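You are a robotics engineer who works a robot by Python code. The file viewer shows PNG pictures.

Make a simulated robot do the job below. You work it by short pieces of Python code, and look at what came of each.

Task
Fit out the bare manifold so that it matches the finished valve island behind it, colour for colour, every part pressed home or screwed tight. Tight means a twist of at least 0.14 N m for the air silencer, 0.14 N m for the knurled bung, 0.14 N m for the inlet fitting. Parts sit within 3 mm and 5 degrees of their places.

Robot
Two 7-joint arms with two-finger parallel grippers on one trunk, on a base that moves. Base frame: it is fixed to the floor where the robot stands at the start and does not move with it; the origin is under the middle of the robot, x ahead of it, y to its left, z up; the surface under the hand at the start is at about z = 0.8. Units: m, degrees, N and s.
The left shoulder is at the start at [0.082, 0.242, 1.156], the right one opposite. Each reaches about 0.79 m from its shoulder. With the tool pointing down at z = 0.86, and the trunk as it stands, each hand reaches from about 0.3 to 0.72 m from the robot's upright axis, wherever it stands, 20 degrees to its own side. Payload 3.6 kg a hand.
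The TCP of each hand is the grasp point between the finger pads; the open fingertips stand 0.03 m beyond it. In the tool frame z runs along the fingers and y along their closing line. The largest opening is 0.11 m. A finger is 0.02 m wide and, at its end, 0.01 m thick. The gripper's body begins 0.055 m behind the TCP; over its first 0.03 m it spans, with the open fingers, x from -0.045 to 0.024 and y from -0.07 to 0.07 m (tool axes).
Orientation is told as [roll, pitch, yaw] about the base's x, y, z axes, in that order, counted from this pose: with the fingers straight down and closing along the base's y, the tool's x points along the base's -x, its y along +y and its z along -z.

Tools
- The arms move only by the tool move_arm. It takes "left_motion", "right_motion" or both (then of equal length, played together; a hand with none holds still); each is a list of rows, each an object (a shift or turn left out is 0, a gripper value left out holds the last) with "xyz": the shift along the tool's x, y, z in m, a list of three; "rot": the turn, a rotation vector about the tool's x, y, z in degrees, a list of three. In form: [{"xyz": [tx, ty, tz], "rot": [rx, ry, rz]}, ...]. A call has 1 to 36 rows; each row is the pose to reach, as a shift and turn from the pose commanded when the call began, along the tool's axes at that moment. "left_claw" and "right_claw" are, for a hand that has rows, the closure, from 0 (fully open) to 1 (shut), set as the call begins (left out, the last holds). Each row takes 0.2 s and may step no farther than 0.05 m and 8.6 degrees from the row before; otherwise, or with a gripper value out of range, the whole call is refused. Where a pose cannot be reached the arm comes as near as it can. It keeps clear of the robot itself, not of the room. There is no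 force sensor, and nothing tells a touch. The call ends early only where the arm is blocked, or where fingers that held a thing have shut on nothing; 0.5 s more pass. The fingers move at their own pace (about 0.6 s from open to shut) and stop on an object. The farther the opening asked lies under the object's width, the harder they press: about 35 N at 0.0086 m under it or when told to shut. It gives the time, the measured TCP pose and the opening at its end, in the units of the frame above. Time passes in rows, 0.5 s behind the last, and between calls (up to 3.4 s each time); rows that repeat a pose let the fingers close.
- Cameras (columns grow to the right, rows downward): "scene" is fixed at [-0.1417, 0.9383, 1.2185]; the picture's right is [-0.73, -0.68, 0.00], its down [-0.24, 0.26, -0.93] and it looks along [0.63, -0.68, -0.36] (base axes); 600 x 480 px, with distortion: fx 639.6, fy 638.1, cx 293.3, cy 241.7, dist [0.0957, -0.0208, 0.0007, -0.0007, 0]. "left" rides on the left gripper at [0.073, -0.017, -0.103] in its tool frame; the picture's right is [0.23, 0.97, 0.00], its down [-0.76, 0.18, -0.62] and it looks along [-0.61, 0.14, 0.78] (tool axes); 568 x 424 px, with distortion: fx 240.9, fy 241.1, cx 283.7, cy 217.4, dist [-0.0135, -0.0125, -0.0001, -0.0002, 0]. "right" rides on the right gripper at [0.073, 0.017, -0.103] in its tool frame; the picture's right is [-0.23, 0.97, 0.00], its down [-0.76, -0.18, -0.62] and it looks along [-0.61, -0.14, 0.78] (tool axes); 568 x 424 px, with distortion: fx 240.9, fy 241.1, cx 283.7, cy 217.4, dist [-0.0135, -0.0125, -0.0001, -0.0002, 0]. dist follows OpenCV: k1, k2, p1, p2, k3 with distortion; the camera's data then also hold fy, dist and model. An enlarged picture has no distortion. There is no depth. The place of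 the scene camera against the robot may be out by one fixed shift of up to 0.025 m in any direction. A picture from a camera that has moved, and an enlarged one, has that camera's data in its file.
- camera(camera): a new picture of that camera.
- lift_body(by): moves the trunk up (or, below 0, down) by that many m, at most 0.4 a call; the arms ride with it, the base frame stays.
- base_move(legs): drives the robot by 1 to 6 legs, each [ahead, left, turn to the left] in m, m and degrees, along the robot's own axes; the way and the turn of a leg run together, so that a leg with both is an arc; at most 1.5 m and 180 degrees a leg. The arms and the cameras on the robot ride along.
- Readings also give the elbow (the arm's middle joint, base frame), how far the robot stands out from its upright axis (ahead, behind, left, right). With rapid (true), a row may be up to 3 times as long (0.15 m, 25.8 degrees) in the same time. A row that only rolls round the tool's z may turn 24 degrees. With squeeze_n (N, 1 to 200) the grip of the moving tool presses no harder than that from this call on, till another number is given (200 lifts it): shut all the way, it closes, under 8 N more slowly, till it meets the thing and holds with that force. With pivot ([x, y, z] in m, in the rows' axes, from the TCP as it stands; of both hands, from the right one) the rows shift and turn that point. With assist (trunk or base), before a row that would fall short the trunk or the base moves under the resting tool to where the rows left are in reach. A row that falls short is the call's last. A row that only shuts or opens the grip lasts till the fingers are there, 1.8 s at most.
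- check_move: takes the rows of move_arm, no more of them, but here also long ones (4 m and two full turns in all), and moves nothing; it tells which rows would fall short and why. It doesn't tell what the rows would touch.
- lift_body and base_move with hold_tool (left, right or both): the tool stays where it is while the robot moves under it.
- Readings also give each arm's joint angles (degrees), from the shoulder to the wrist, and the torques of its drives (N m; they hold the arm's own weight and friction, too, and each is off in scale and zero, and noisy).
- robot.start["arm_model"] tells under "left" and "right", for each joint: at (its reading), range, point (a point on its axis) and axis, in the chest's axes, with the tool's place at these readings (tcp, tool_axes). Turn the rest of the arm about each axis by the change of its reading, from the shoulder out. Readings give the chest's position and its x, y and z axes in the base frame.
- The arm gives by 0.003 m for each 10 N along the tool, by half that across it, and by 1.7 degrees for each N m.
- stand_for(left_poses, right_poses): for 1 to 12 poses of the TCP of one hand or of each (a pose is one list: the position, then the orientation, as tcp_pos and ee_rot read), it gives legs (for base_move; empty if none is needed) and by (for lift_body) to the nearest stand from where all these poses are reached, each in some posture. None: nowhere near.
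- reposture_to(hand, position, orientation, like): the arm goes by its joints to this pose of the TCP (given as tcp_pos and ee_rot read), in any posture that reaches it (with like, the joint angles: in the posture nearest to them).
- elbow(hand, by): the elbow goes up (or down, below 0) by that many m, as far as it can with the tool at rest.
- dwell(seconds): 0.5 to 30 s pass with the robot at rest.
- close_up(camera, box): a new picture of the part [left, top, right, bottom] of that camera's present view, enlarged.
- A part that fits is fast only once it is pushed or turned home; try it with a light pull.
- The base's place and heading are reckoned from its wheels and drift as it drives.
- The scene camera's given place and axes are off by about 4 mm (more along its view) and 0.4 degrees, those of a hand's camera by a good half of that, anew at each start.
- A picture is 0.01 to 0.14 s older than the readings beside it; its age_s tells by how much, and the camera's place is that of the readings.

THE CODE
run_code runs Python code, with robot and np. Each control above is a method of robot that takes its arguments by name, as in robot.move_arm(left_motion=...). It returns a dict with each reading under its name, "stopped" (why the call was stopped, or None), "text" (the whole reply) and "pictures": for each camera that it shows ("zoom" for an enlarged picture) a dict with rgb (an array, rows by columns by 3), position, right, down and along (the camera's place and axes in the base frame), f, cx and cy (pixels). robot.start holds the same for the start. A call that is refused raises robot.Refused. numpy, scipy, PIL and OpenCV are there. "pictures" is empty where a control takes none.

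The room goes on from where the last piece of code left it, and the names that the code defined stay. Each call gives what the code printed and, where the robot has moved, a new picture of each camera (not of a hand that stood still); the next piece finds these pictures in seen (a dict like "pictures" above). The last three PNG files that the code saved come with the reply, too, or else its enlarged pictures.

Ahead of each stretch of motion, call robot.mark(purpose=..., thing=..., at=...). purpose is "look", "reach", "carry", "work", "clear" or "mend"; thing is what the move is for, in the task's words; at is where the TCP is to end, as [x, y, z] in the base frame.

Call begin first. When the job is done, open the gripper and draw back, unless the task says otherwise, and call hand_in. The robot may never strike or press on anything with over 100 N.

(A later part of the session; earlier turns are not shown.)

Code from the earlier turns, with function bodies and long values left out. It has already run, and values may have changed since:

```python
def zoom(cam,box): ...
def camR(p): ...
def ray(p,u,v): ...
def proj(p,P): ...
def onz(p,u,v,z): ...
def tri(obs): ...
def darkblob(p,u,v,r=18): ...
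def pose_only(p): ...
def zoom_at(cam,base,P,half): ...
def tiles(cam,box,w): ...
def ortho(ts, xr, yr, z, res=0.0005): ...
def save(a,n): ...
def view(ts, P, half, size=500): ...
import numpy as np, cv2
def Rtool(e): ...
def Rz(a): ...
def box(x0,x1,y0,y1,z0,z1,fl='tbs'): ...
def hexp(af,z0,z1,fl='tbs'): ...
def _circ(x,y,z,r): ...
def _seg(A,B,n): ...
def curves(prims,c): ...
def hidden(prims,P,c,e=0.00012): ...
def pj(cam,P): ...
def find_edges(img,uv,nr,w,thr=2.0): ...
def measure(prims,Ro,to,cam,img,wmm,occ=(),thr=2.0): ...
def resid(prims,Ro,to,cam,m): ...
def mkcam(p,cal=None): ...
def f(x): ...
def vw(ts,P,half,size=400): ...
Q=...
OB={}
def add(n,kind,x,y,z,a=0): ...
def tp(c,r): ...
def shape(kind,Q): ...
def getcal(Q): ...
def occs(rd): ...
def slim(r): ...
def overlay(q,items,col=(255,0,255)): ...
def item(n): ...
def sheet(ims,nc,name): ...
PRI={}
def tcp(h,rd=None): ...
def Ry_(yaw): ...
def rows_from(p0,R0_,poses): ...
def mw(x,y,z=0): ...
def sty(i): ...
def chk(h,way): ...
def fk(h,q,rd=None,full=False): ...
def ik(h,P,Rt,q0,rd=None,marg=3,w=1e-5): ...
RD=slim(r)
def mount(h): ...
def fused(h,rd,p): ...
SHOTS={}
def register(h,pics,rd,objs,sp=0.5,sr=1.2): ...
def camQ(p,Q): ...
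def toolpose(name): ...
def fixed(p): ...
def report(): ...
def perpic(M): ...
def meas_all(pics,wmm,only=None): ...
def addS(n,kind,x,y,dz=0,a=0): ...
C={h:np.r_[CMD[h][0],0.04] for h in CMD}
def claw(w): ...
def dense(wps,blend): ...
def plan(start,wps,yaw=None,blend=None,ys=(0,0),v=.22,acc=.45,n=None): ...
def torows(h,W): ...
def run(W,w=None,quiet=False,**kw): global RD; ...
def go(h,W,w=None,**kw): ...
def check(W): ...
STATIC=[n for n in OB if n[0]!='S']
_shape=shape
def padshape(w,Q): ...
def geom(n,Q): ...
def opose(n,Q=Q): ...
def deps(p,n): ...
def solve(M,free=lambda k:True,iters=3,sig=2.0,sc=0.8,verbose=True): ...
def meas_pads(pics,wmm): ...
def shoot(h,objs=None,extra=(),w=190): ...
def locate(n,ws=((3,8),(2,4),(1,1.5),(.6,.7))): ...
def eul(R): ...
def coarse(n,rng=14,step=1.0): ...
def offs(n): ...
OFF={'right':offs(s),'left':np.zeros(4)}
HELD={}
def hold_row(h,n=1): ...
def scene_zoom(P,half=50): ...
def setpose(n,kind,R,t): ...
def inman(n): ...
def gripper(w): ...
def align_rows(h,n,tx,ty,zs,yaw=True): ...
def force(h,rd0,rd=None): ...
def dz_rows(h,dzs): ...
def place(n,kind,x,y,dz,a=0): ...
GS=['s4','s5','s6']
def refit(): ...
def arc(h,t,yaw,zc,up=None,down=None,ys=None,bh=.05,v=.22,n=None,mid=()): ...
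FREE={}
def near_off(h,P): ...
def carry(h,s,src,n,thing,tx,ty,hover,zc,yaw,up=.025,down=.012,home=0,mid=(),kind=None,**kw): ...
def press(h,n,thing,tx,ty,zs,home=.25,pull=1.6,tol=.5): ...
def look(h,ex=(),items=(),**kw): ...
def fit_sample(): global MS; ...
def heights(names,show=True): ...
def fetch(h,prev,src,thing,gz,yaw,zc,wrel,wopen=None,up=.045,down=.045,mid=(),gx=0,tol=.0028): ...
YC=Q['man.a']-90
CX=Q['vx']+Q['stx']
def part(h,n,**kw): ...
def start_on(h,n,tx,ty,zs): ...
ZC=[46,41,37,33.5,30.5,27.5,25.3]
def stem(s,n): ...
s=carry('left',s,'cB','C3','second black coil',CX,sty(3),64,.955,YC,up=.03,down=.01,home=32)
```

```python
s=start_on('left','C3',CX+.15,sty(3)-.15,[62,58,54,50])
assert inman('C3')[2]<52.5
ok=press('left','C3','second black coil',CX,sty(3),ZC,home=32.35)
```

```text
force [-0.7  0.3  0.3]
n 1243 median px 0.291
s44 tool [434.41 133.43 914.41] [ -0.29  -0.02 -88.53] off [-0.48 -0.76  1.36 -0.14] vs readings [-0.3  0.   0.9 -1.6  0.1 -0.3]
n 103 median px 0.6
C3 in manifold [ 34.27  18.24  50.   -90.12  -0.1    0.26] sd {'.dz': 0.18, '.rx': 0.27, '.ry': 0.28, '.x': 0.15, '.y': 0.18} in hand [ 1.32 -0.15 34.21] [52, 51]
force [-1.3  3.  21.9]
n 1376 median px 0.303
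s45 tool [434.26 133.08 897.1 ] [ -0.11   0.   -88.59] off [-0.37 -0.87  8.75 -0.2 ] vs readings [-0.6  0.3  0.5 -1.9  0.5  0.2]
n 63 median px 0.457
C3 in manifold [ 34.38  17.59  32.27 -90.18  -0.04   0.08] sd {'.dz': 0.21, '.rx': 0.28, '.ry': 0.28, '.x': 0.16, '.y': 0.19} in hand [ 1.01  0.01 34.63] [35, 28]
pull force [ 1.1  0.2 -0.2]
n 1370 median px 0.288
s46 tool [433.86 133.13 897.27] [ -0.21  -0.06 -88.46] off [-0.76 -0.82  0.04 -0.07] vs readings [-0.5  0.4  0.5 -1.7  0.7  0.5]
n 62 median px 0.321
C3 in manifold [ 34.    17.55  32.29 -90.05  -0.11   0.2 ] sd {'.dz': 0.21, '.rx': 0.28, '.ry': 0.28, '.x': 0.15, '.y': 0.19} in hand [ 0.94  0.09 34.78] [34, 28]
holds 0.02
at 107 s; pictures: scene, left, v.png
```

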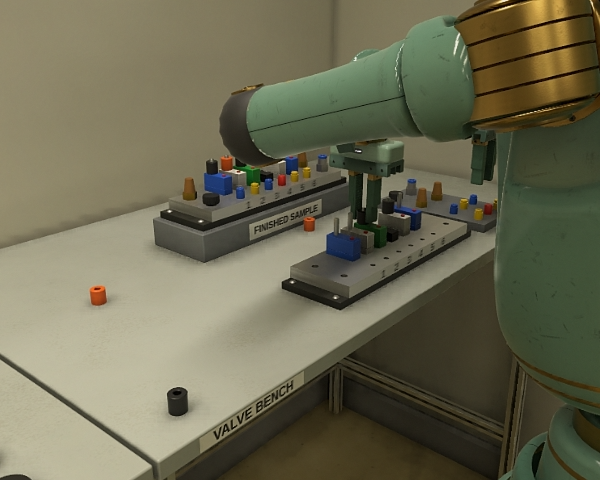

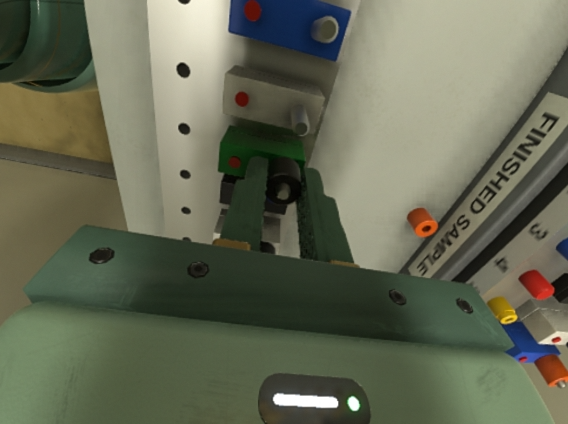

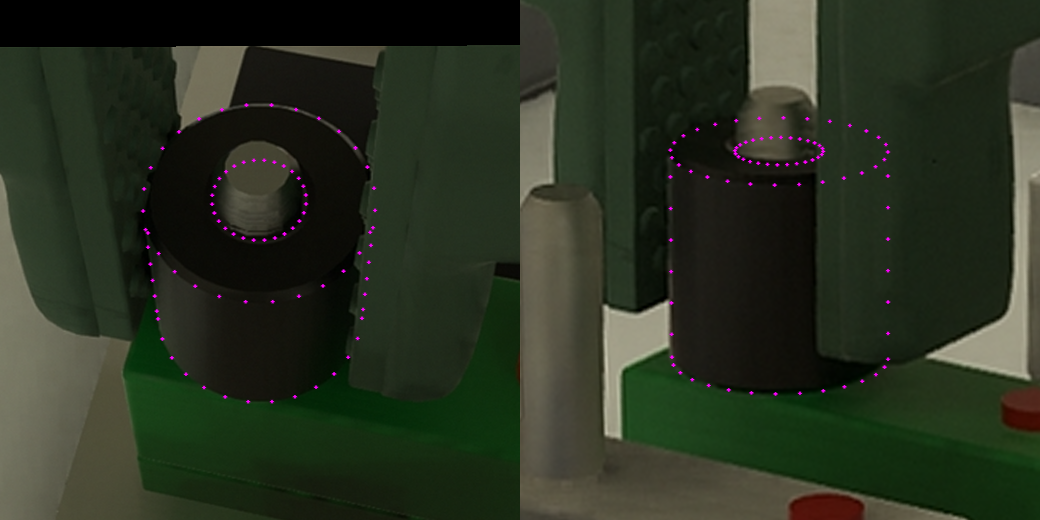

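```python
STATIC.remove('C3')
go('left',dz_rows('left',[1.5]),quiet=True); print(force('left',FREE['left'])); s=part('left','C3')
```

```text
[ 0.428   0.0679 -0.7402]
n 1379 median px 0.31
s47 tool [434.24 133.11 900.17] [ -0.19  -0.07 -88.51] off [-0.39 -0.84  1.45 -0.12] vs readings [-0.3 -0.1 -0.3 -1.6  0.7  1. ]
n 67 median px 0.468
C3 in manifold [ 34.3   17.56  35.24 -90.1   -0.12   0.17] sd {'.dz': 0.19, '.rx': 0.27, '.ry': 0.28, '.x': 0.15, '.y': 0.17} in hand [ 0.99  0.   34.73] [38, 29]
at 107 s; pictures: scene, v.png
```

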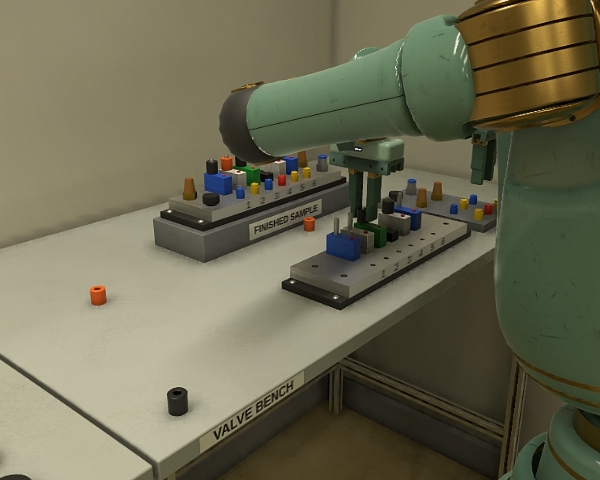

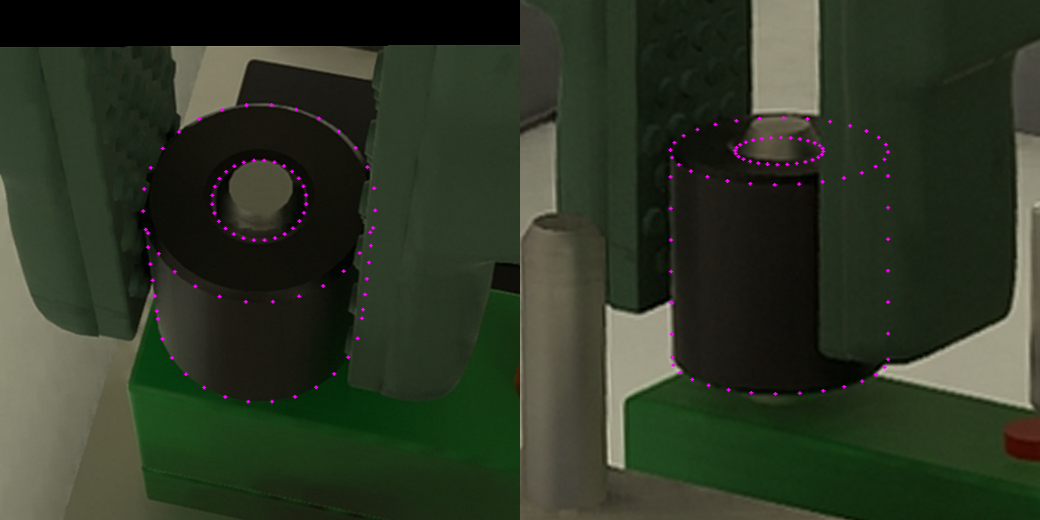

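```python
go('left',align_rows('left','C3',CX,sty(3),[33,29,26,30.8],yaw=False),quiet=True)
place('C3','coil',CX,sty(3),32.35)
s=fetch('left','second black coil','cOL','orange coil',.0365,YC,.945,.031,up=.03,down=.03)
print(RD['left_elbow']); heights(['C3'],False)
s=carry('left',s,'cOL','C2','orange coil',CX,sty(2),64,.955,YC,up=.03,down=.01,home=32)
```

```text
left t 112.4 cmd [610.7 518.4 837.7 -88.3] meas-cmd [ 1.1 -0.5 -0.3] fk-cmd [ 0.2 -1.7  2.3] rot [0.1, 0.1, -88.6] w 0.0311 
   q [71.9, 35.3, -57.8, 57.2, 98.1, -108.9, -38.1] tq [12.43, 2.63, 6.39, 2.13, -0.04, 0.05, 0.04]
n 164 median px 0.171
s48 tool [611.09 517.12 837.85] [  0.03   0.03 -88.63] off [ 0.41 -1.25  0.15 -0.32] vs readings [-0.2 -0.3  0.4  0.   0.2  0. ]
cOL in tool frame [ 0.32 -0.74 37.37]
[0.3258, 0.5694, 1.0417]
C3 32.36 58; left t 116.1 cmd [433.5 171.1 930.6 -88.4] meas-cmd [-2.   0.1  1.2] fk-cmd [-3.  -1.5  1.2] rot [0.0, 0.1, -88.5] w 0.0192 
   q [86.3, 13.5, -81.0, 101.8, 119.9, -121.4, 39.6] tq [10.83, -0.88, 8.69, 1.07, -0.02, 0.01, 0.01]
n 1157 median px 0.339
s49 tool [431.11 170.53 931.76] [ -0.09  -0.03 -88.56] off [-2.42 -0.53  1.13 -0.2 ] vs readings [ 0.   0.1 -0.1 -0.4  0.4 -0.9]
n 109 median px 0.468
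C2 in manifold [ 32.17  53.9   64.44 -90.15  -0.08   0.06] sd {'.dz': 0.15, '.rx': 0.27, '.ry': 0.27, '.x': 0.13, '.y': 0.15} in hand [-0.18 -0.09 37.13] [59, 50]
target 34.01 54.0
at 116 s; pictures: scene, left, v.png
```

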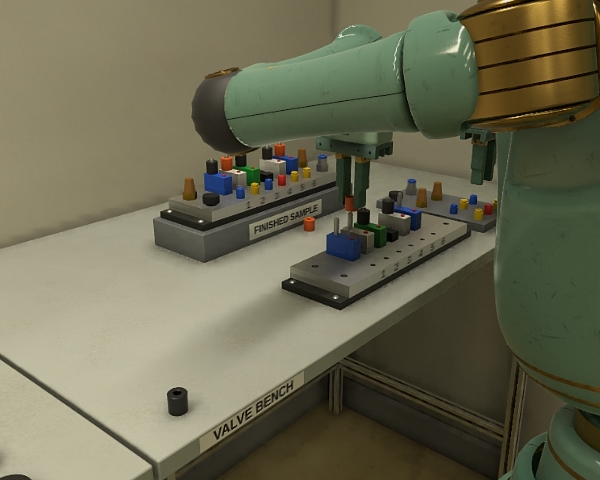

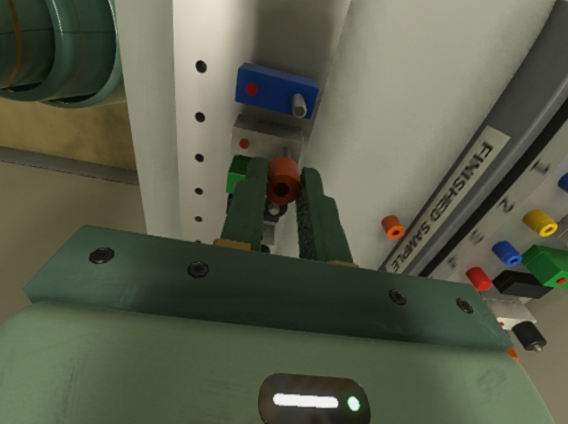

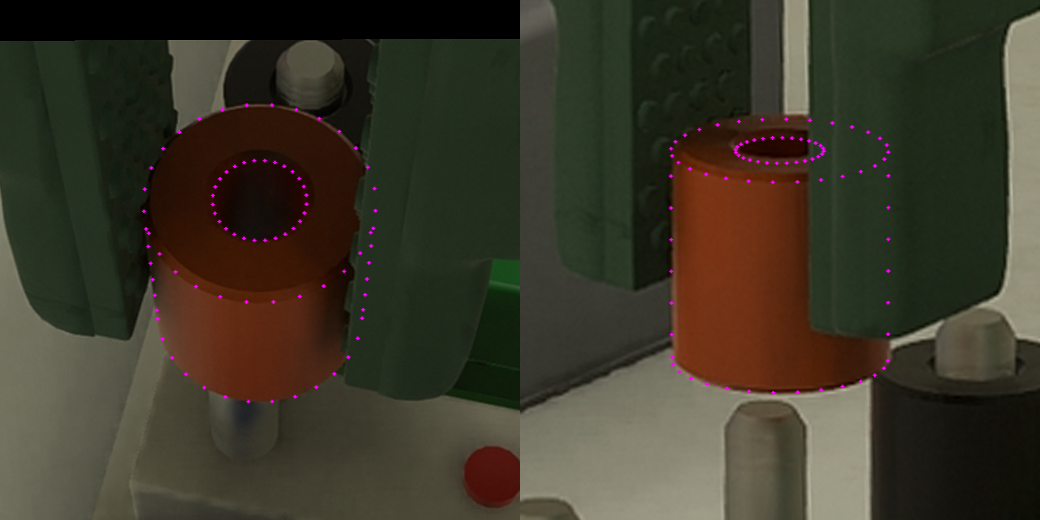

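```python
def seat_coil(h,n,thing,i,bx=0,by=0):
    robot.mark(purpose='work',thing=thing,at=list(mw(CX,sty(i),32.3+HELD[h][2][2]*1e3)))
    start_on(h,n,CX+bx,sty(i)+by,[62.5,60,57,54,51]); assert inman(n)[2]<53
    go(h,align_rows(h,n,CX,sty(i),ZC,yaw=False),quiet=True); print('force',force(h,FREE[h]).round(1)); part(h,n)
    assert abs(inman(n)[2]-32.35)<.5
    d=(OFF[h][2]-FREE[h+'off'][2])*1e3-1.0
    go(h,dz_rows(h,[d/2,d]),quiet=True); place(n,'coil',CX,sty(i),32.35)
seat_coil('left','C2','orange coil',2,bx=-.4,by=-.1)
s=fetch('left','orange coil','cC','third black coil',.0365,YC,.945,.031,up=.032,down=.03)
print(RD['left_elbow']); heights(['C2'],False)
s=carry('left',s,'cC','C1','third black coil',CX,sty(1),64,.955,YC,up=.03,down=.01,home=32)
```

```text
force [-2.3 -0.2  1.3]
n 1130 median px 0.29
s50 tool [433.37 170.7  918.59] [ -0.24  -0.01 -88.66] off [-1.59 -0.39  1.4  -0.3 ] vs readings [ 0.1  0.9  0.   0.2 -1.1 -0. ]
n 112 median px 0.488
C2 in manifold [ 34.39  54.04  51.24 -90.25  -0.07   0.21] sd {'.dz': 0.17, '.rx': 0.27, '.ry': 0.27, '.x': 0.13, '.y': 0.16} in hand [-0.17 -0.04 37.15] [62, 50]
force [-3.   0.9 17.3]
n 1258 median px 0.275
s51 tool [433.28 170.55 899.82] [ -0.07  -0.13 -88.62] off [-1.3  -0.49  8.57 -0.26] vs readings [-0.2  0.1  0.1 -0.2 -1.  -0.5]
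n 79 median px 0.471
C2 in manifold [ 34.46  53.8   32.48 -90.21  -0.21   0.03] sd {'.dz': 0.2, '.rx': 0.27, '.ry': 0.28, '.x': 0.15, '.y': 0.18} in hand [-0.18  0.01 37.14] [42, 37]
left t 123.9 cmd [324.6 601.1 837.  -88.3] meas-cmd [-0.8 -0.4  0.1] fk-cmd [-2.2  0.5 -0.2] rot [-0.2, -0.1, -88.6] w 0.0313 
   q [59.8, 93.3, -78.6, 123.7, 96.9, -77.1, -32.9] tq [3.72, 6.41, 7.04, 0.72, -0.03, -0.07, 0.02]
n 164 median px 0.243
s52 tool [323.28 601.11 836.89] [ -0.19  -0.17 -88.66] off [-1.28 -0.03 -0.11 -0.35] vs readings [-0.1  0.8 -0.4  0.2  0.1  0. ]
cC in tool frame [-0.23  0.74 36.4 ]
[0.096, 0.7214, 1.1517]
C2 32.49 59; left t 127.7 cmd [433.3 207.4 929.7 -88.3] meas-cmd [-1.1  1.   2.4] fk-cmd [-2.   0.2  2.1] rot [-0.3, -0.1, -88.0] w 0.0198 
   q [84.7, 20.0, -79.3, 106.5, 120.4, -122.8, 38.7] tq [10.47, -0.33, 8.91, 1.04, 0.03, 0.04, -0.03]
n 910 median px 0.207
s53 tool [432.55 207.71 931.51] [ -0.15  -0.16 -88.11] off [-0.75  0.36  1.81  0.19] vs readings [ 0.3  0.1  0.  -0.5 -1.1 -0.1]
n 103 median px 0.327
C1 in manifold [ 34.68  90.9   65.36 -89.7   -0.19   0.12] sd {'.dz': 0.15, '.rx': 0.27, '.ry': 0.27, '.x': 0.13, '.y': 0.15} in hand [-0.23 -0.03 35.95] [55, 48]
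target 34.01 89.99
at 128 s; pictures: scene, left, v.png
```

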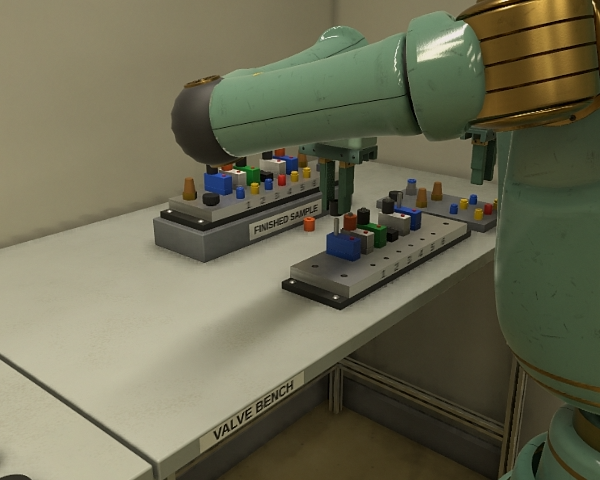

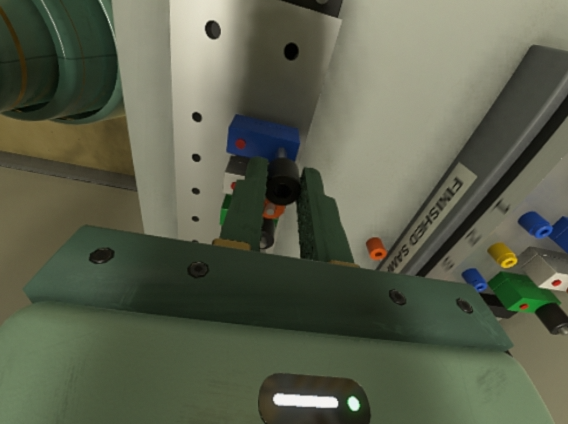

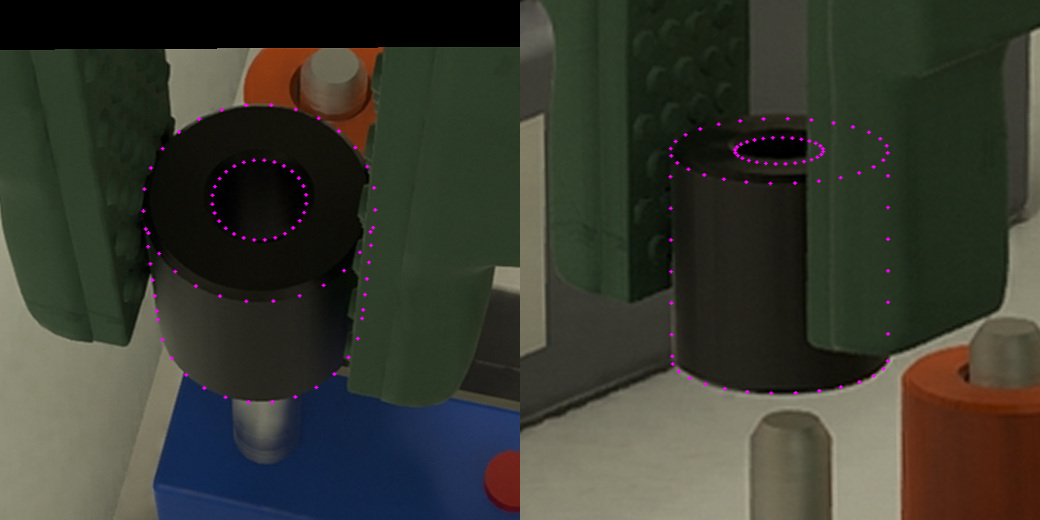

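```python
seat_coil('left','C1','third black coil',1,by=.25)
c=C['left']; W=plan(c,[(c[0],c[1],.98),(0.38,0.55,1.12)],yaw=-20,blend=[(.05,.12)],ys=(.045,0))
print(check({'left':W}))
robot.mark(purpose='clear',thing='third black coil',at=[0.38,0.55,1.12])
go('left',np.vstack([hold_row('left'),W]),.031)
heights(['C1'],False); refit_out=refit()
YM=Q['man.a']; g=opose('fY2')[1]+[0,0,.034]
s=look('right',items=['fY2']); GS.append(s)
robot.mark(purpose='reach',thing='yellow fitting',at=list(g))
t=g-OFF['right'][:3]; go('right',plan(C['right'],[t],yaw=YM))
s=look('right',items=['fY2']); GS.append(s)
```

```text
force [-1.1  0.7  1.5]
n 821 median px 0.218
s54 tool [432.36 206.29 917.11] [ -0.28  -0.15 -88.15] off [-0.3  -0.39  1.78  0.15] vs readings [ 0.3  0.7 -0.3 -0.8 -1.1 -0.6]
n 104 median px 0.47
C1 in manifold [ 34.29  89.62  51.26 -89.74  -0.21   0.28] sd {'.dz': 0.15, '.rx': 0.27, '.ry': 0.27, '.x': 0.13, '.y': 0.15} in hand [-0.1  -0.11 35.65] [54, 50]
force [-0.2  1.5 20.5]
n 778 median px 0.189
s55 tool [431.41 206.69 898.44] [  0.03  -0.27 -88.07] off [-0.96 -0.35  9.07  0.23] vs readings [-0.5  0.   0.1 -0.5 -0.1 -0.8]
n 77 median px 0.424
C1 in manifold [ 33.62  89.87  32.39 -89.66  -0.31  -0.07] sd {'.dz': 0.2, '.rx': 0.27, '.ry': 0.27, '.x': 0.14, '.y': 0.17} in hand [-0.2  -0.02 35.85] [46, 31]
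every row is in reach
left t 135.0 cmd [ 380.  550. 1120.  -20.] meas-cmd [-0.5  0.3  1.1] fk-cmd [-2.8  0.9  1. ] rot [-0.2, -0.1, -20.1] w 0.0306 
   q [133.8, 78.2, -97.3, 117.2, 163.5, -141.2, 76.8] tq [5.66, -5.06, 7.47, -1.59, 0.01, -0.09, 0.03]
C1 32.39 58; n 38787 median px 0.183
{'man.x': np.float64(400.22), 'man.y': np.float64(115.49), 'man.a': np.float64(1.6), 'zm': np.float64(830.11), 'zt': np.float64(800.43), 'pw': np.float64(19.52), 'pdl': np.float64(1.53), 'ptip': np.float64(30.0), 'px': np.float64(0.18)} [0.5789 0.9618 4.2669 2.4121 2.3997 4.1139] [-1.086   2.3232  0.6332  0.6413 -0.0542 -2.4542]
s4 right [   0.515    0.016    0.912 -154.28 ] off [-1.75 -2.55  0.89 -0.11] tilt [-0.24 -0.13] [-0.2 -0.9 -0.4  0.   0.5  0.2]
s5 right [   0.521    0.013    0.839 -154.314] off [-1.47 -1.06 -0.14 -0.07] tilt [-0.26 -0.16] [-0.  -1.3  0.1 -0.4  0.7  0.3]
s6 right [0.419 0.207 0.88  1.652] off [-0.79  0.16  1.27  0.07] tilt [-0.12  0.28] [-0.8 -0.4 -0.2  0.6 -0.7 -0.3]
s10 right [ 0.526 -0.046  0.839  4.124] off [ 0.08 -1.56  0.15  0.03] tilt [-0.13  0.01] [ 0.9 -0.4  0.3 -1.  -0.2  0.2]
s11 right [0.425 0.028 0.882 1.649] off [-1.43  0.04  1.22  0.15] tilt [-0.26  0.04] [-0.5  0.4 -1.1  0.6  1.1  0.7]
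s14 left [ 0.543  0.348  0.868 -8.881] off [-1.45 -0.69  0.14 -0.09] tilt [ 0.02 -0.14] [-0.  -0.  -0.3 -1.   0.  -0.3]
s15 left [ 0.544  0.349  0.834 -8.794] off [-1.94 -1.25  0.68 -0.19] tilt [ 0.   -0.07] [-0.9  1.1  0.5 -0.8 -0.5  0.8]
s16 left [0.422 0.099 0.877 1.738] off [-1.64 -0.62 -0.31 -0.2 ] tilt [-0.09 -0.19] [-0.4 -0.1 -0.1 -1.6  0.6  0.8]
s19 left [0.615 0.437 0.84  7.135] off [-0.09 -0.98 -1.55 -0.07] tilt [0.17 0.24] [ 0.4  0.4 -0.4 -0.   0.  -0.2]
s20 left [0.425 0.063 0.881 1.752] off [ 0.64 -1.5   0.12 -0.06] tilt [-0.08  0.03] [ 0.4  0.3 -0.3  0.1 -0.6 -0.5]
s23 left [ 0.392  0.599  0.841 98.198] off [-0.91 -0.21 -0.22 -0.09] tilt [-0.05  0.06] [ 0.3  0.7 -0.4  0.4  0.5 -0.2]
s24 left [0.422 0.135 0.883 1.72 ] off [-1.06 -1.32  1.31  0.11] tilt [-0.09  0.03] [-0.2 -0.5 -0.3  0.  -0.  -0.8]
s27 left [  0.527   0.217   0.84  -52.782] off [-1.01 -1.24  0.12 -0.17] tilt [ 0.09 -0.05] [-0.5 -0.5  0.2 -0.2 -0.2  0.6]
s28 left [   0.42     0.171    0.882 -178.477] off [-0.74 -0.2  -0.03  0.09] tilt [ 0.03 -0.32] [ 0.7  0.2  0.3 -0.3 -0.3  1.3]
s31 left [  0.455   0.39    0.836 -88.285] off [-0.42 -0.02  1.03 -0.15] tilt [-0.14  0.05] [-0.1 -0.2 -0.4 -0.1 -0.   0.1]
s32 left [  0.436   0.065   0.931 -88.335] off [-0.22 -2.23  0.63 -0.1 ] tilt [-0.18  0.05] [ 0.2  0.7  1.3  0.3 -0.4 -0.7]
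s42 left [  0.443   0.446   0.835 -88.27 ] off [ 0.32 -1.66 -0.13 -0.23] tilt [-0.24  0.14] [ 0.7  0.4  0.7  0.3 -0.3  0.1]
s43 left [  0.435   0.134   0.928 -88.39 ] off [-0.72 -1.42  1.46 -0.14] tilt [-0.2   0.05] [ 0.2 -0.3  0.7 -0.2 -0.7 -0.2]
s48 left [  0.611   0.518   0.838 -88.306] off [ 0.25 -1.31  0.09 -0.32] tilt [0.03 0.03] [-0.3 -0.3  0.3  0.   0.2  0. ]
s49 left [  0.434   0.171   0.931 -88.361] off [-2.52 -0.76  1.03 -0.18] tilt [-0.1  -0.03] [-0.1 -0.1 -0.2 -0.3  0.5 -0.6]
s52 left [  0.325   0.601   0.837 -88.304] off [-1.46 -0.15 -0.16 -0.35] tilt [-0.19 -0.17] [-0.2  0.6 -0.4  0.2  0.1  0. ]
s53 left [  0.433   0.207   0.93  -88.302] off [-0.78  0.15  1.73  0.19] tilt [-0.17 -0.13] [ 0.3 -0.1 -0.1 -0.1 -0.7  0. ]
n 1305 median px 0.273
s56 tool [ 368.32 -134.98  917.53] [-0.07  0.1   1.56] off [ 0.87  0.02  1.48 -0.04] vs readings [-0.   0.  -0.4 -0.   0.2 -0. ]
fY2 in tool frame [  0.91  -0.29 101.63]
right t 136.3 cmd [ 366.4 -135.4  848.4    1.6] meas-cmd [ 0.6 -1.1 -0.4] fk-cmd [-1.3 -1.7 -0.4] rot [-0.1, 0.2, 1.6] w 0.028 
   q [108.8, 68.0, -126.2, 128.1, -127.6, 78.4, -141.4] tq [11.6, -0.13, 5.59, 1.73, 0.05, -0.02, 0.06]
n 448 median px 0.284
s57 tool [ 366.58 -137.05  848.04] [-0.14  0.12  1.57] off [ 0.22 -1.61 -0.38 -0.03] vs readings [-0.3 -0.7 -0.3 -0.3 -0.3  0. ]
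fY2 in tool frame [-0.77  1.69 32.13]
at 136 s; pictures: scene, right, left, v.png
```

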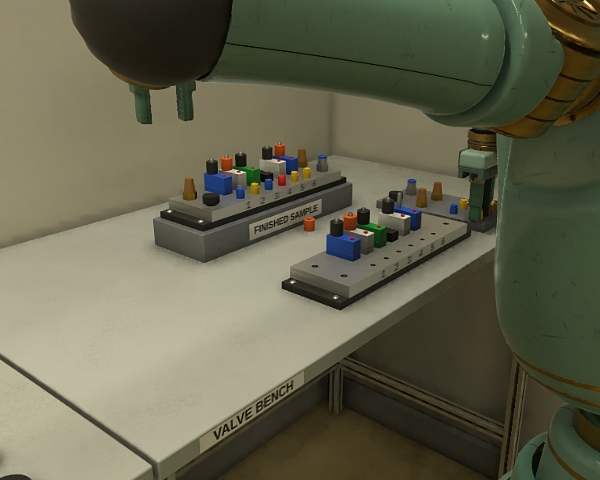

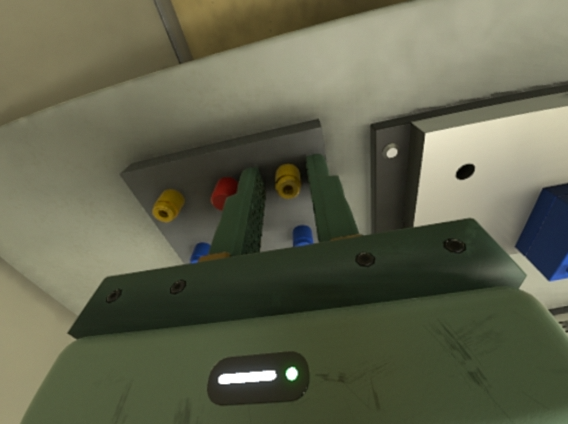

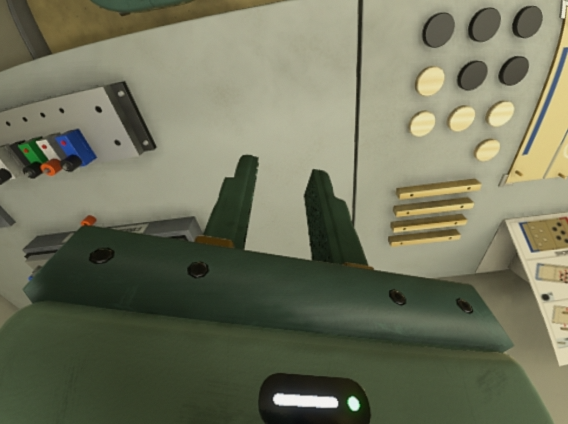

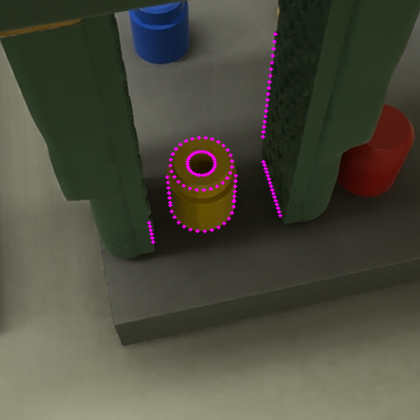

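```python
def near_off(h,P):
    L=[s for s in GS if SHOTS[s]['h']==h]
    w=np.array([1/(np.linalg.norm((SHOTS[s]['cmd'][:3]-P[:3])*[1,1,2])**2+.09**2)**1.5 for s in L]); return (np.array([offs(s) for s in L])*w[:,None]).sum(0)/w.sum()
def carry(h,s,src,n,thing,tx,ty,hover,zc,yaw,up=.025,down=.012,home=0,mid=(),kind=None,gz=None,**kw):
    P,R=toolpose(s); Ro,to=opose(src); th=R.T@(to-P); Rh=R.T@Ro; c0=C[h].copy(); first=hold_row(h); y0=0.0002*(h=='right')
    if gz is not None and (abs(th[1]-y0)>.0007 or abs(th[2]-gz)>.001 or abs(th[0])>.001):
        want=np.array([0,y0,gz]); C[h]=c0+np.r_[R@(th-want),0]; th=want; first=hold_row(h,3)
    th[1]=y0
    HELD[h]=(kind or OB[src],Rh,th); t=mw(tx,ty,hover)-Ry_(yaw)@th; o=near_off(h,t)
    W=arc(h,t-o[:3],yaw-o[3],zc,up=up,down=down,mid=mid); C[h]=c0
    robot.mark(purpose='carry',thing=thing,at=list(t-[0,0,(hover-home)*1e-3]))
    go(h,np.vstack([first,W]),0.,**kw); STATIC.remove(src); FREE[h]=RD
    s=part(h,n); GS.append(s); FREE[h+'off']=OFF[h].copy(); print('target',round(tx,2),round(ty,2)); return s
PX=Q['portx']
s=carry('right',s,'fY2','F6','yellow fitting',PX,sty(6),20,.905,YM,up=.025,down=.008,gz=.0335)
```

```text
right t 138.9 cmd [367.7  24.9 882.7   1.5] meas-cmd [-1.8 -2.4  0.3] fk-cmd [-4.3 -1.6  0.8] rot [-0.1, 0.2, 1.6] w 0.0136 
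   q [106.0, 38.6, -114.6, 129.0, -123.8, 84.3, -115.0] tq [14.12, 1.02, 5.87, 1.26, 0.05, -0.05, 0.05]
n 1103 median px 0.272
s58 tool [365.78  22.79 883.87] [-0.09  0.13  1.59] off [-1.97 -2.08  1.16  0.05] vs readings [ 0.4 -0.4  0.  -0.1 -0.8  0.2]
n 75 median px 0.255
F6 in manifold [-36.61 -91.71  19.32  -0.01  -0.07   0.11] sd {'.dz': 0.44, '.rx': 0.28, '.ry': 0.28, '.x': 0.25, '.y': 0.14} in hand [-0.48  0.04 34.43] [65, 10]
target -35.99 -89.99
at 139 s; pictures: scene, right, v.png
```

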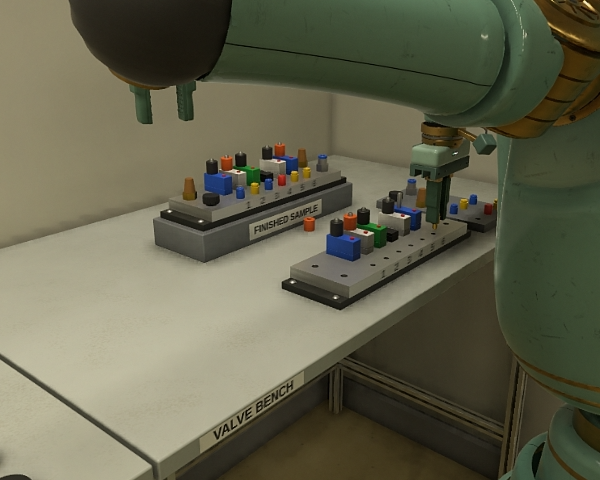

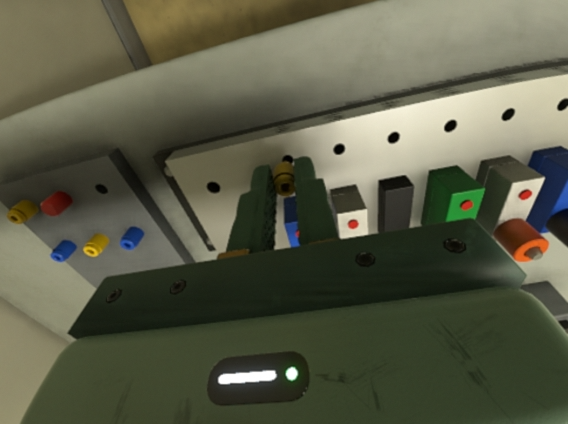

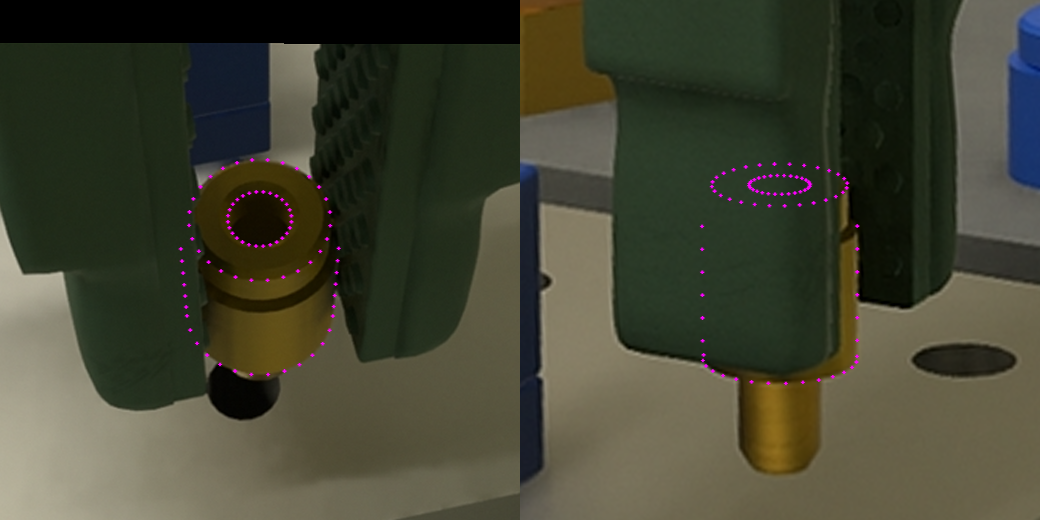

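```python
Q.update(spL=10.3,scL=8.,scR=5.)
def shape(kind,Q):
    pr=_shape(kind,Q); L=Q['spL']*1e-3
    if kind in('fit','red'): pr=pr+[('fr',0,0,-L+.002,0,.004,.004,'s'),('fr',0,0,-L+.002,-.003,.004,.004,'s'),('fr',0,0,-L,-L+.002,.0028,.004,'bs')]
    return pr
s=part('right','F6')
```

```text
n 1099 median px 0.267
s59 tool [365.77  22.79 883.88] [-0.09  0.12  1.59] off [-1.97 -2.08  1.17  0.06] vs readings [ 0.4 -0.4  0.  -0.1 -0.8  0.3]
n 124 median px 0.351
F6 in manifold [-36.43 -91.82  18.79  -0.01  -0.1    0.26] sd {'.dz': 0.18, '.rx': 0.28, '.ry': 0.25, '.x': 0.12, '.y': 0.13} in hand [-0.67 -0.07 34.97] [65, 59]
at 139 s; pictures: v.png
```

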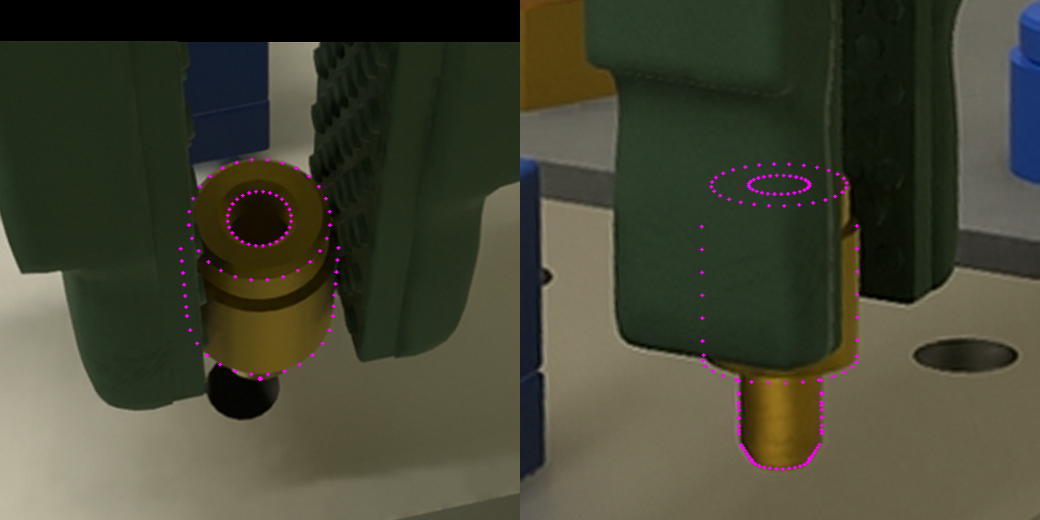

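```python
Q['spL']=10.8; s=part('right','F6',show=False)
robot.mark(purpose='work',thing='yellow fitting',at=list(mw(PX,sty(6),34)))
s=start_on('right','F6',PX-.2,sty(6)-.25,[16,13,10.5,8,6])
```

```text
n 1104 median px 0.275
s60 tool [365.78  22.8  883.87] [-0.09  0.12  1.59] off [-1.97 -2.08  1.16  0.05] vs readings [ 0.4 -0.4  0.  -0.1 -0.8  0.2]
n 123 median px 0.132
F6 in manifold [-36.51 -91.74  19.12  -0.01  -0.06   0.11] sd {'.dz': 0.17, '.rx': 0.28, '.ry': 0.24, '.x': 0.11, '.y': 0.13} in hand [-0.58  0.01 34.63] [65, 58]
force [-1.7 -0.9  0.6]
n 805 median px 0.242
s61 tool [366.77  24.92 871.43] [-0.15  0.26  1.58] off [-1.25 -1.46  1.84  0.05] vs readings [ 0.7 -0.1  0.6 -0.3 -0.8 -0.1]
n 78 median px 0.196
F6 in manifold [-35.51 -89.68   6.67  -0.02  -0.13   0.21] sd {'.dz': 0.42, '.rx': 0.29, '.ry': 0.28, '.x': 0.21, '.y': 0.15} in hand [-0.61  0.01 34.64] [60, 18]
at 140 s; pictures: scene, right, v.png
```

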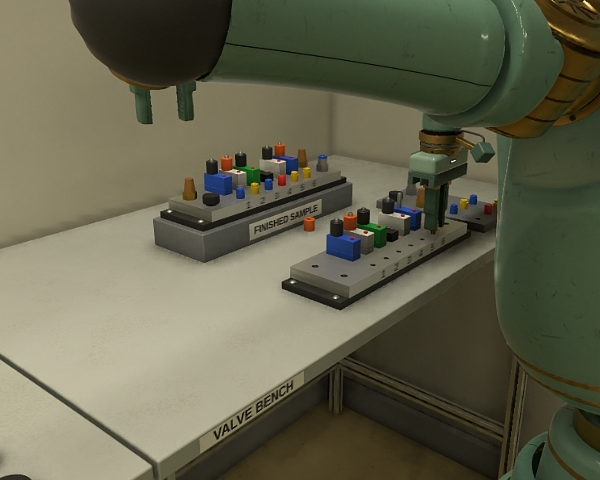

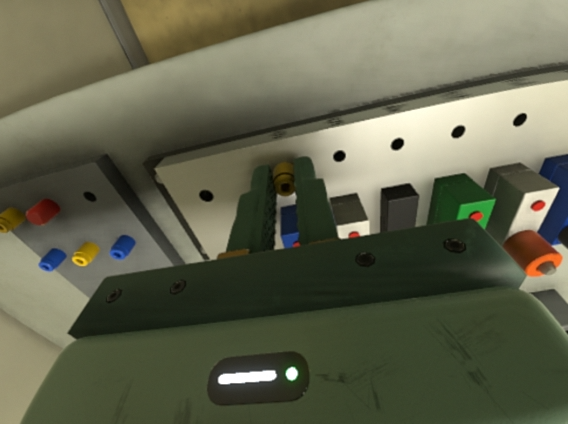

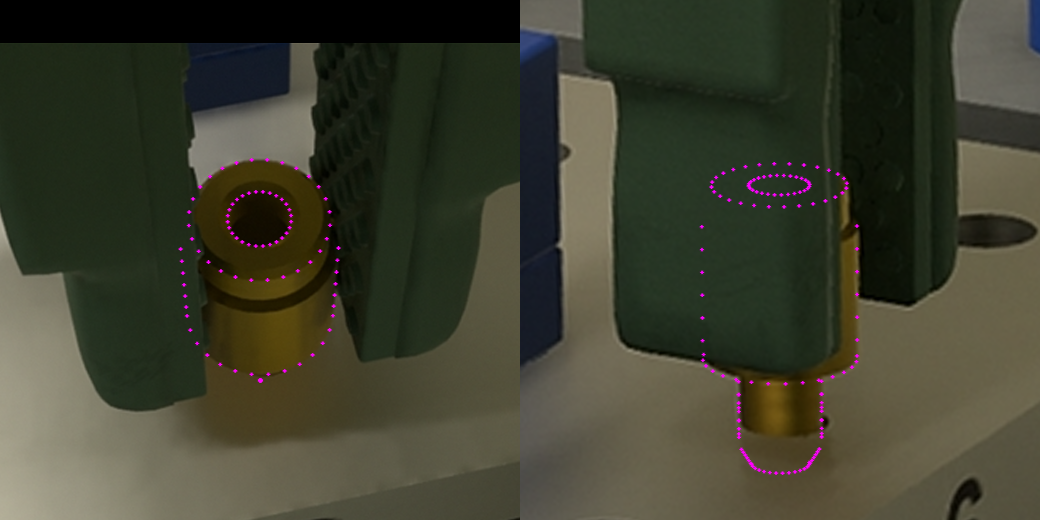

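```python
def press(h,n,thing,tx,ty,zs,home=.25,pull=1.6,tol=.6,free_z=None):
    kind=HELD[h][0]; W=align_rows(h,n,tx,ty,zs,yaw=False)
    robot.mark(purpose='work',thing=thing,at=list(W[-1][:3]+[0,0,(home-zs[-1])*1e-3]))
    go(h,W,quiet=True); print('force',force(h,FREE[h]).round(1)); s=part(h,n); m=inman(n); P1=toolpose(s)[0]
    if abs(m[2]-home)>tol: print('NOT HOME'); return False
    d=OFF[h][2]*1e3-(FREE[h+'off'][2]*1e3+0.8)/2
    go(h,dz_rows(h,[d/2,d,d+pull]),quiet=True); F=force(h,FREE[h]); print('pull force',F.round(1)); s=part(h,n); mv=(toolpose(s)[0]-P1)*1e3
    ok=abs(mv[2])<.15; print('holds' if ok else 'MOVED',mv.round(2))
    if ok: place(n,kind,tx,ty,home)
    return ok
press('right','F6','yellow fitting',PX,sty(6),[4.5,2,-1,-4,-6,-7.3],home=-.2)
```

```text
force [-1.5 -5.  20.3]
n 658 median px 0.207
s62 tool [366.21  24.69 864.5 ] [-0.23  0.06  1.57] off [-1.33 -1.37  8.89  0.03] vs readings [ 0.7  0.2  0.  -0.4 -0.6  0.3]
n 52 median px 0.288
F6 in manifold [-35.75 -90.08  -0.71  -0.03  -0.22   0.05] sd {'.dz': 1.87, '.rx': 0.29, '.ry': 0.3, '.x': 1.11, '.y': 0.32} in hand [-0.82 -0.13 35.09] [52]
pull force [-1.2 -0.  -5.6]
n 656 median px 0.207
s63 tool [366.33  24.61 864.49] [-0.13  0.24  1.62] off [-1.21 -1.44 -0.62  0.08] vs readings [ 0.4  0.4  0.1 -0.2 -0.5  0.4]
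n 53 median px 0.226
F6 in manifold [-35.83 -90.06  -0.55   0.02  -0.14   0.23] sd {'.dz': 1.8, '.rx': 0.29, '.ry': 0.3, '.x': 1.07, '.y': 0.3} in hand [-0.73 -0.08 34.92] [53]
holds [ 0.12 -0.07 -0.  ]
at 143 s; pictures: scene, right, v.png
```

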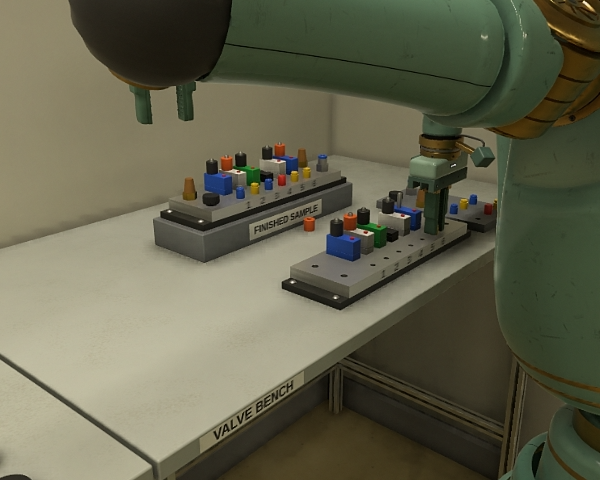

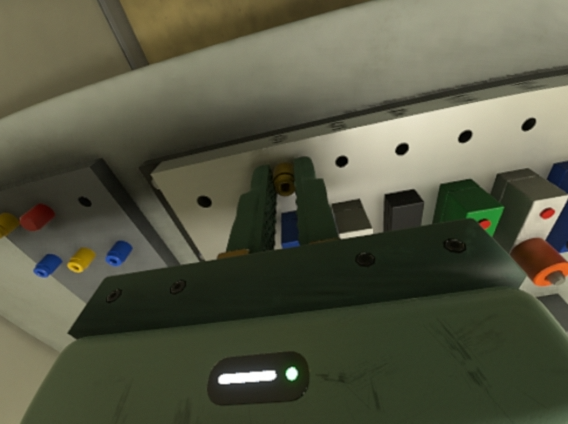

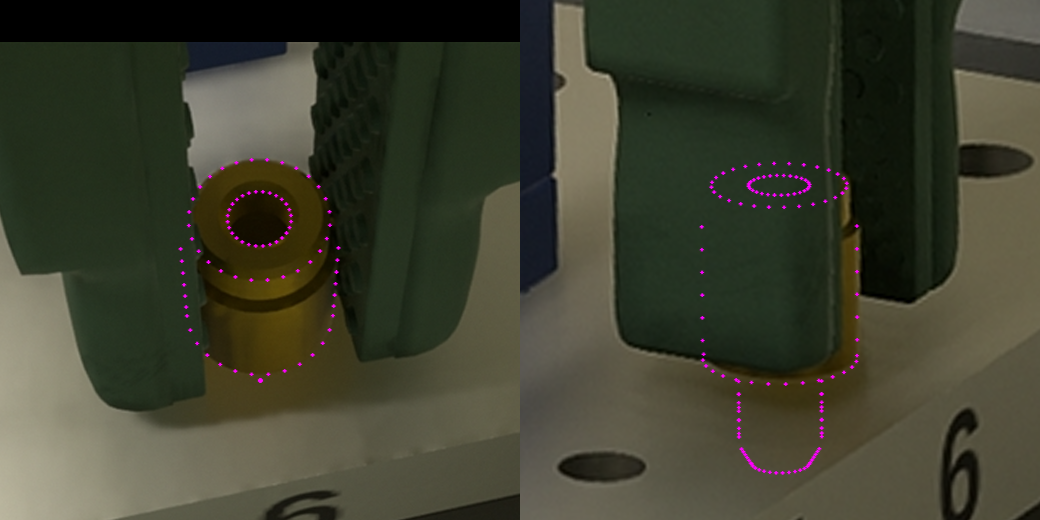

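```python
_setpose=setpose
def setpose(n,kind,R,t):
    _setpose(n,kind,R,t); PRI[n+'.dz']=(Q[n+'.dz'],.7)
g=opose('cOR')[1]+[-.004,0,.0395]; o=near_off('right',g); t=g-o[:3]+[0,0,.014]
W=arc('right',t,YM,.945,up=.05,down=.035); print(check({'right':W}))
robot.mark(purpose='clear',thing='yellow fitting',at=[*C['right'][:2],.945]); go('right',hold_row('right'),.032,quiet=True)
robot.mark(purpose='reach',thing='second orange coil',at=list(g)); go('right',W)
s=look('right',items=['cOR']); GS.append(s); heights(['F6'],False)
z=scene_zoom(toolpose(s)[0]+[.02,0,.04],70); P,R=toolpose(s)
save(overlay(fixed(z),[([box(-.045,.024,-.07,.07,-.085,-.055)],R,P)]),'z.png')
```

```text
every row is in reach
right t 146.1 cmd [586.6  90.4 853.5   1.6] meas-cmd [-0.7 -2.1 -0.2] fk-cmd [-0.3 -1.4  0.4] rot [0.2, 0.0, 1.6] w 0.033 
   q [98.2, 10.8, -110.9, 63.1, -105.5, 83.2, -154.4] tq [20.2, 1.17, 5.96, -0.42, 0.02, -0.08, 0.1]
n 170 median px 0.313
s64 tool [586.4   88.88 854.23] [ 0.2  -0.06  1.57] off [-0.18 -1.54  0.7  -0.03] vs readings [ 0.8 -0.4  0.3 -0.  -0.1 -0.1]
cOR in tool frame [-3.04  0.08 53.81]
F6 -0.17 68;
at 146 s; pictures: scene, right, v.png, z.png
```

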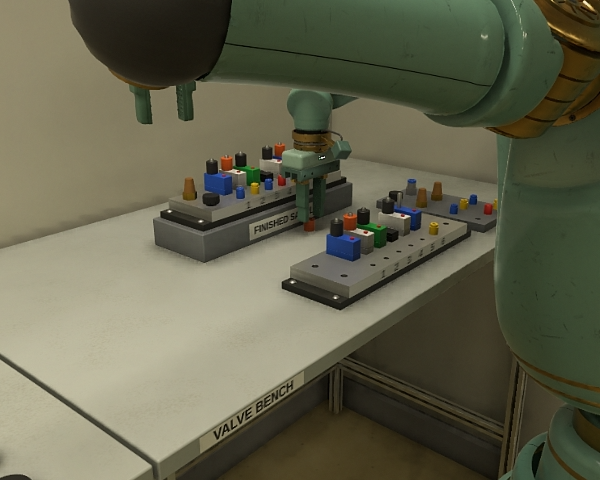

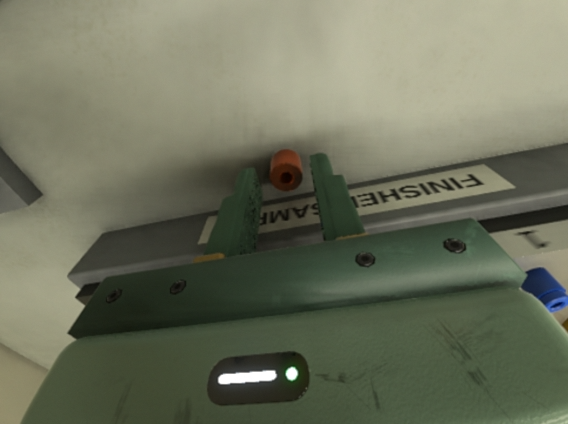

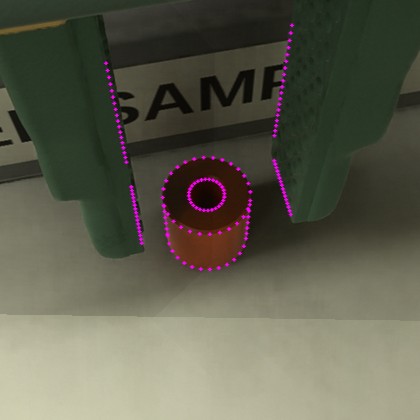

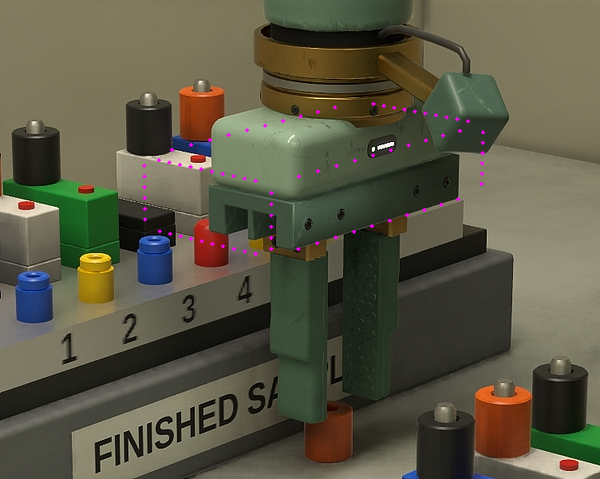

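```python
go('right',plan(C['right'],[C['right'][:3]+[-.0003,0,-.015]]),quiet=True)
s=look('right',items=['cOR'])
s=carry('right',s,'cOR','C6','second orange coil',CX,sty(6),64,.955,YM,up=.03,down=.008,home=32)
```

```text
n 163 median px 0.374
s65 tool [586.44  88.73 840.09] [ 0.15 -0.01  1.61] off [ 0.17 -1.69  1.55  0.01] vs readings [ 0.2  0.3 -0.2  0.   0.   0. ]
cOR in tool frame [-3.05  0.31 39.66]
right t 149.9 cmd [434.9  27.5 932.8   1.6] meas-cmd [-0.6  0.1  0.4] fk-cmd [-0.4 -1.7  1.3] rot [0.2, 0.0, 1.6] w 0.0196 
   q [112.1, 36.7, -110.5, 116.0, -112.5, 87.8, -130.1] tq [15.32, -0.1, 6.65, -0.24, 0.02, -0.1, 0.09]
n 2828 median px 0.265
s66 tool [434.65  26.01 934.34] [ 0.2  -0.05  1.58] off [-0.27 -1.51  1.51 -0.01] vs readings [ 1.1 -1.   0.4  0.  -0.8 -0.3]
n 85 median px 0.288
C6 in manifold [ 34.86 -90.26  65.19  -0.02   0.18  -0.08] sd {'.dz': 0.19, '.rx': 0.28, '.ry': 0.27, '.x': 0.15, '.y': 0.14} in hand [-2.9   0.01 39.04] [58, 27]
target 34.01 -89.99
at 150 s; pictures: scene, right, v.png
```

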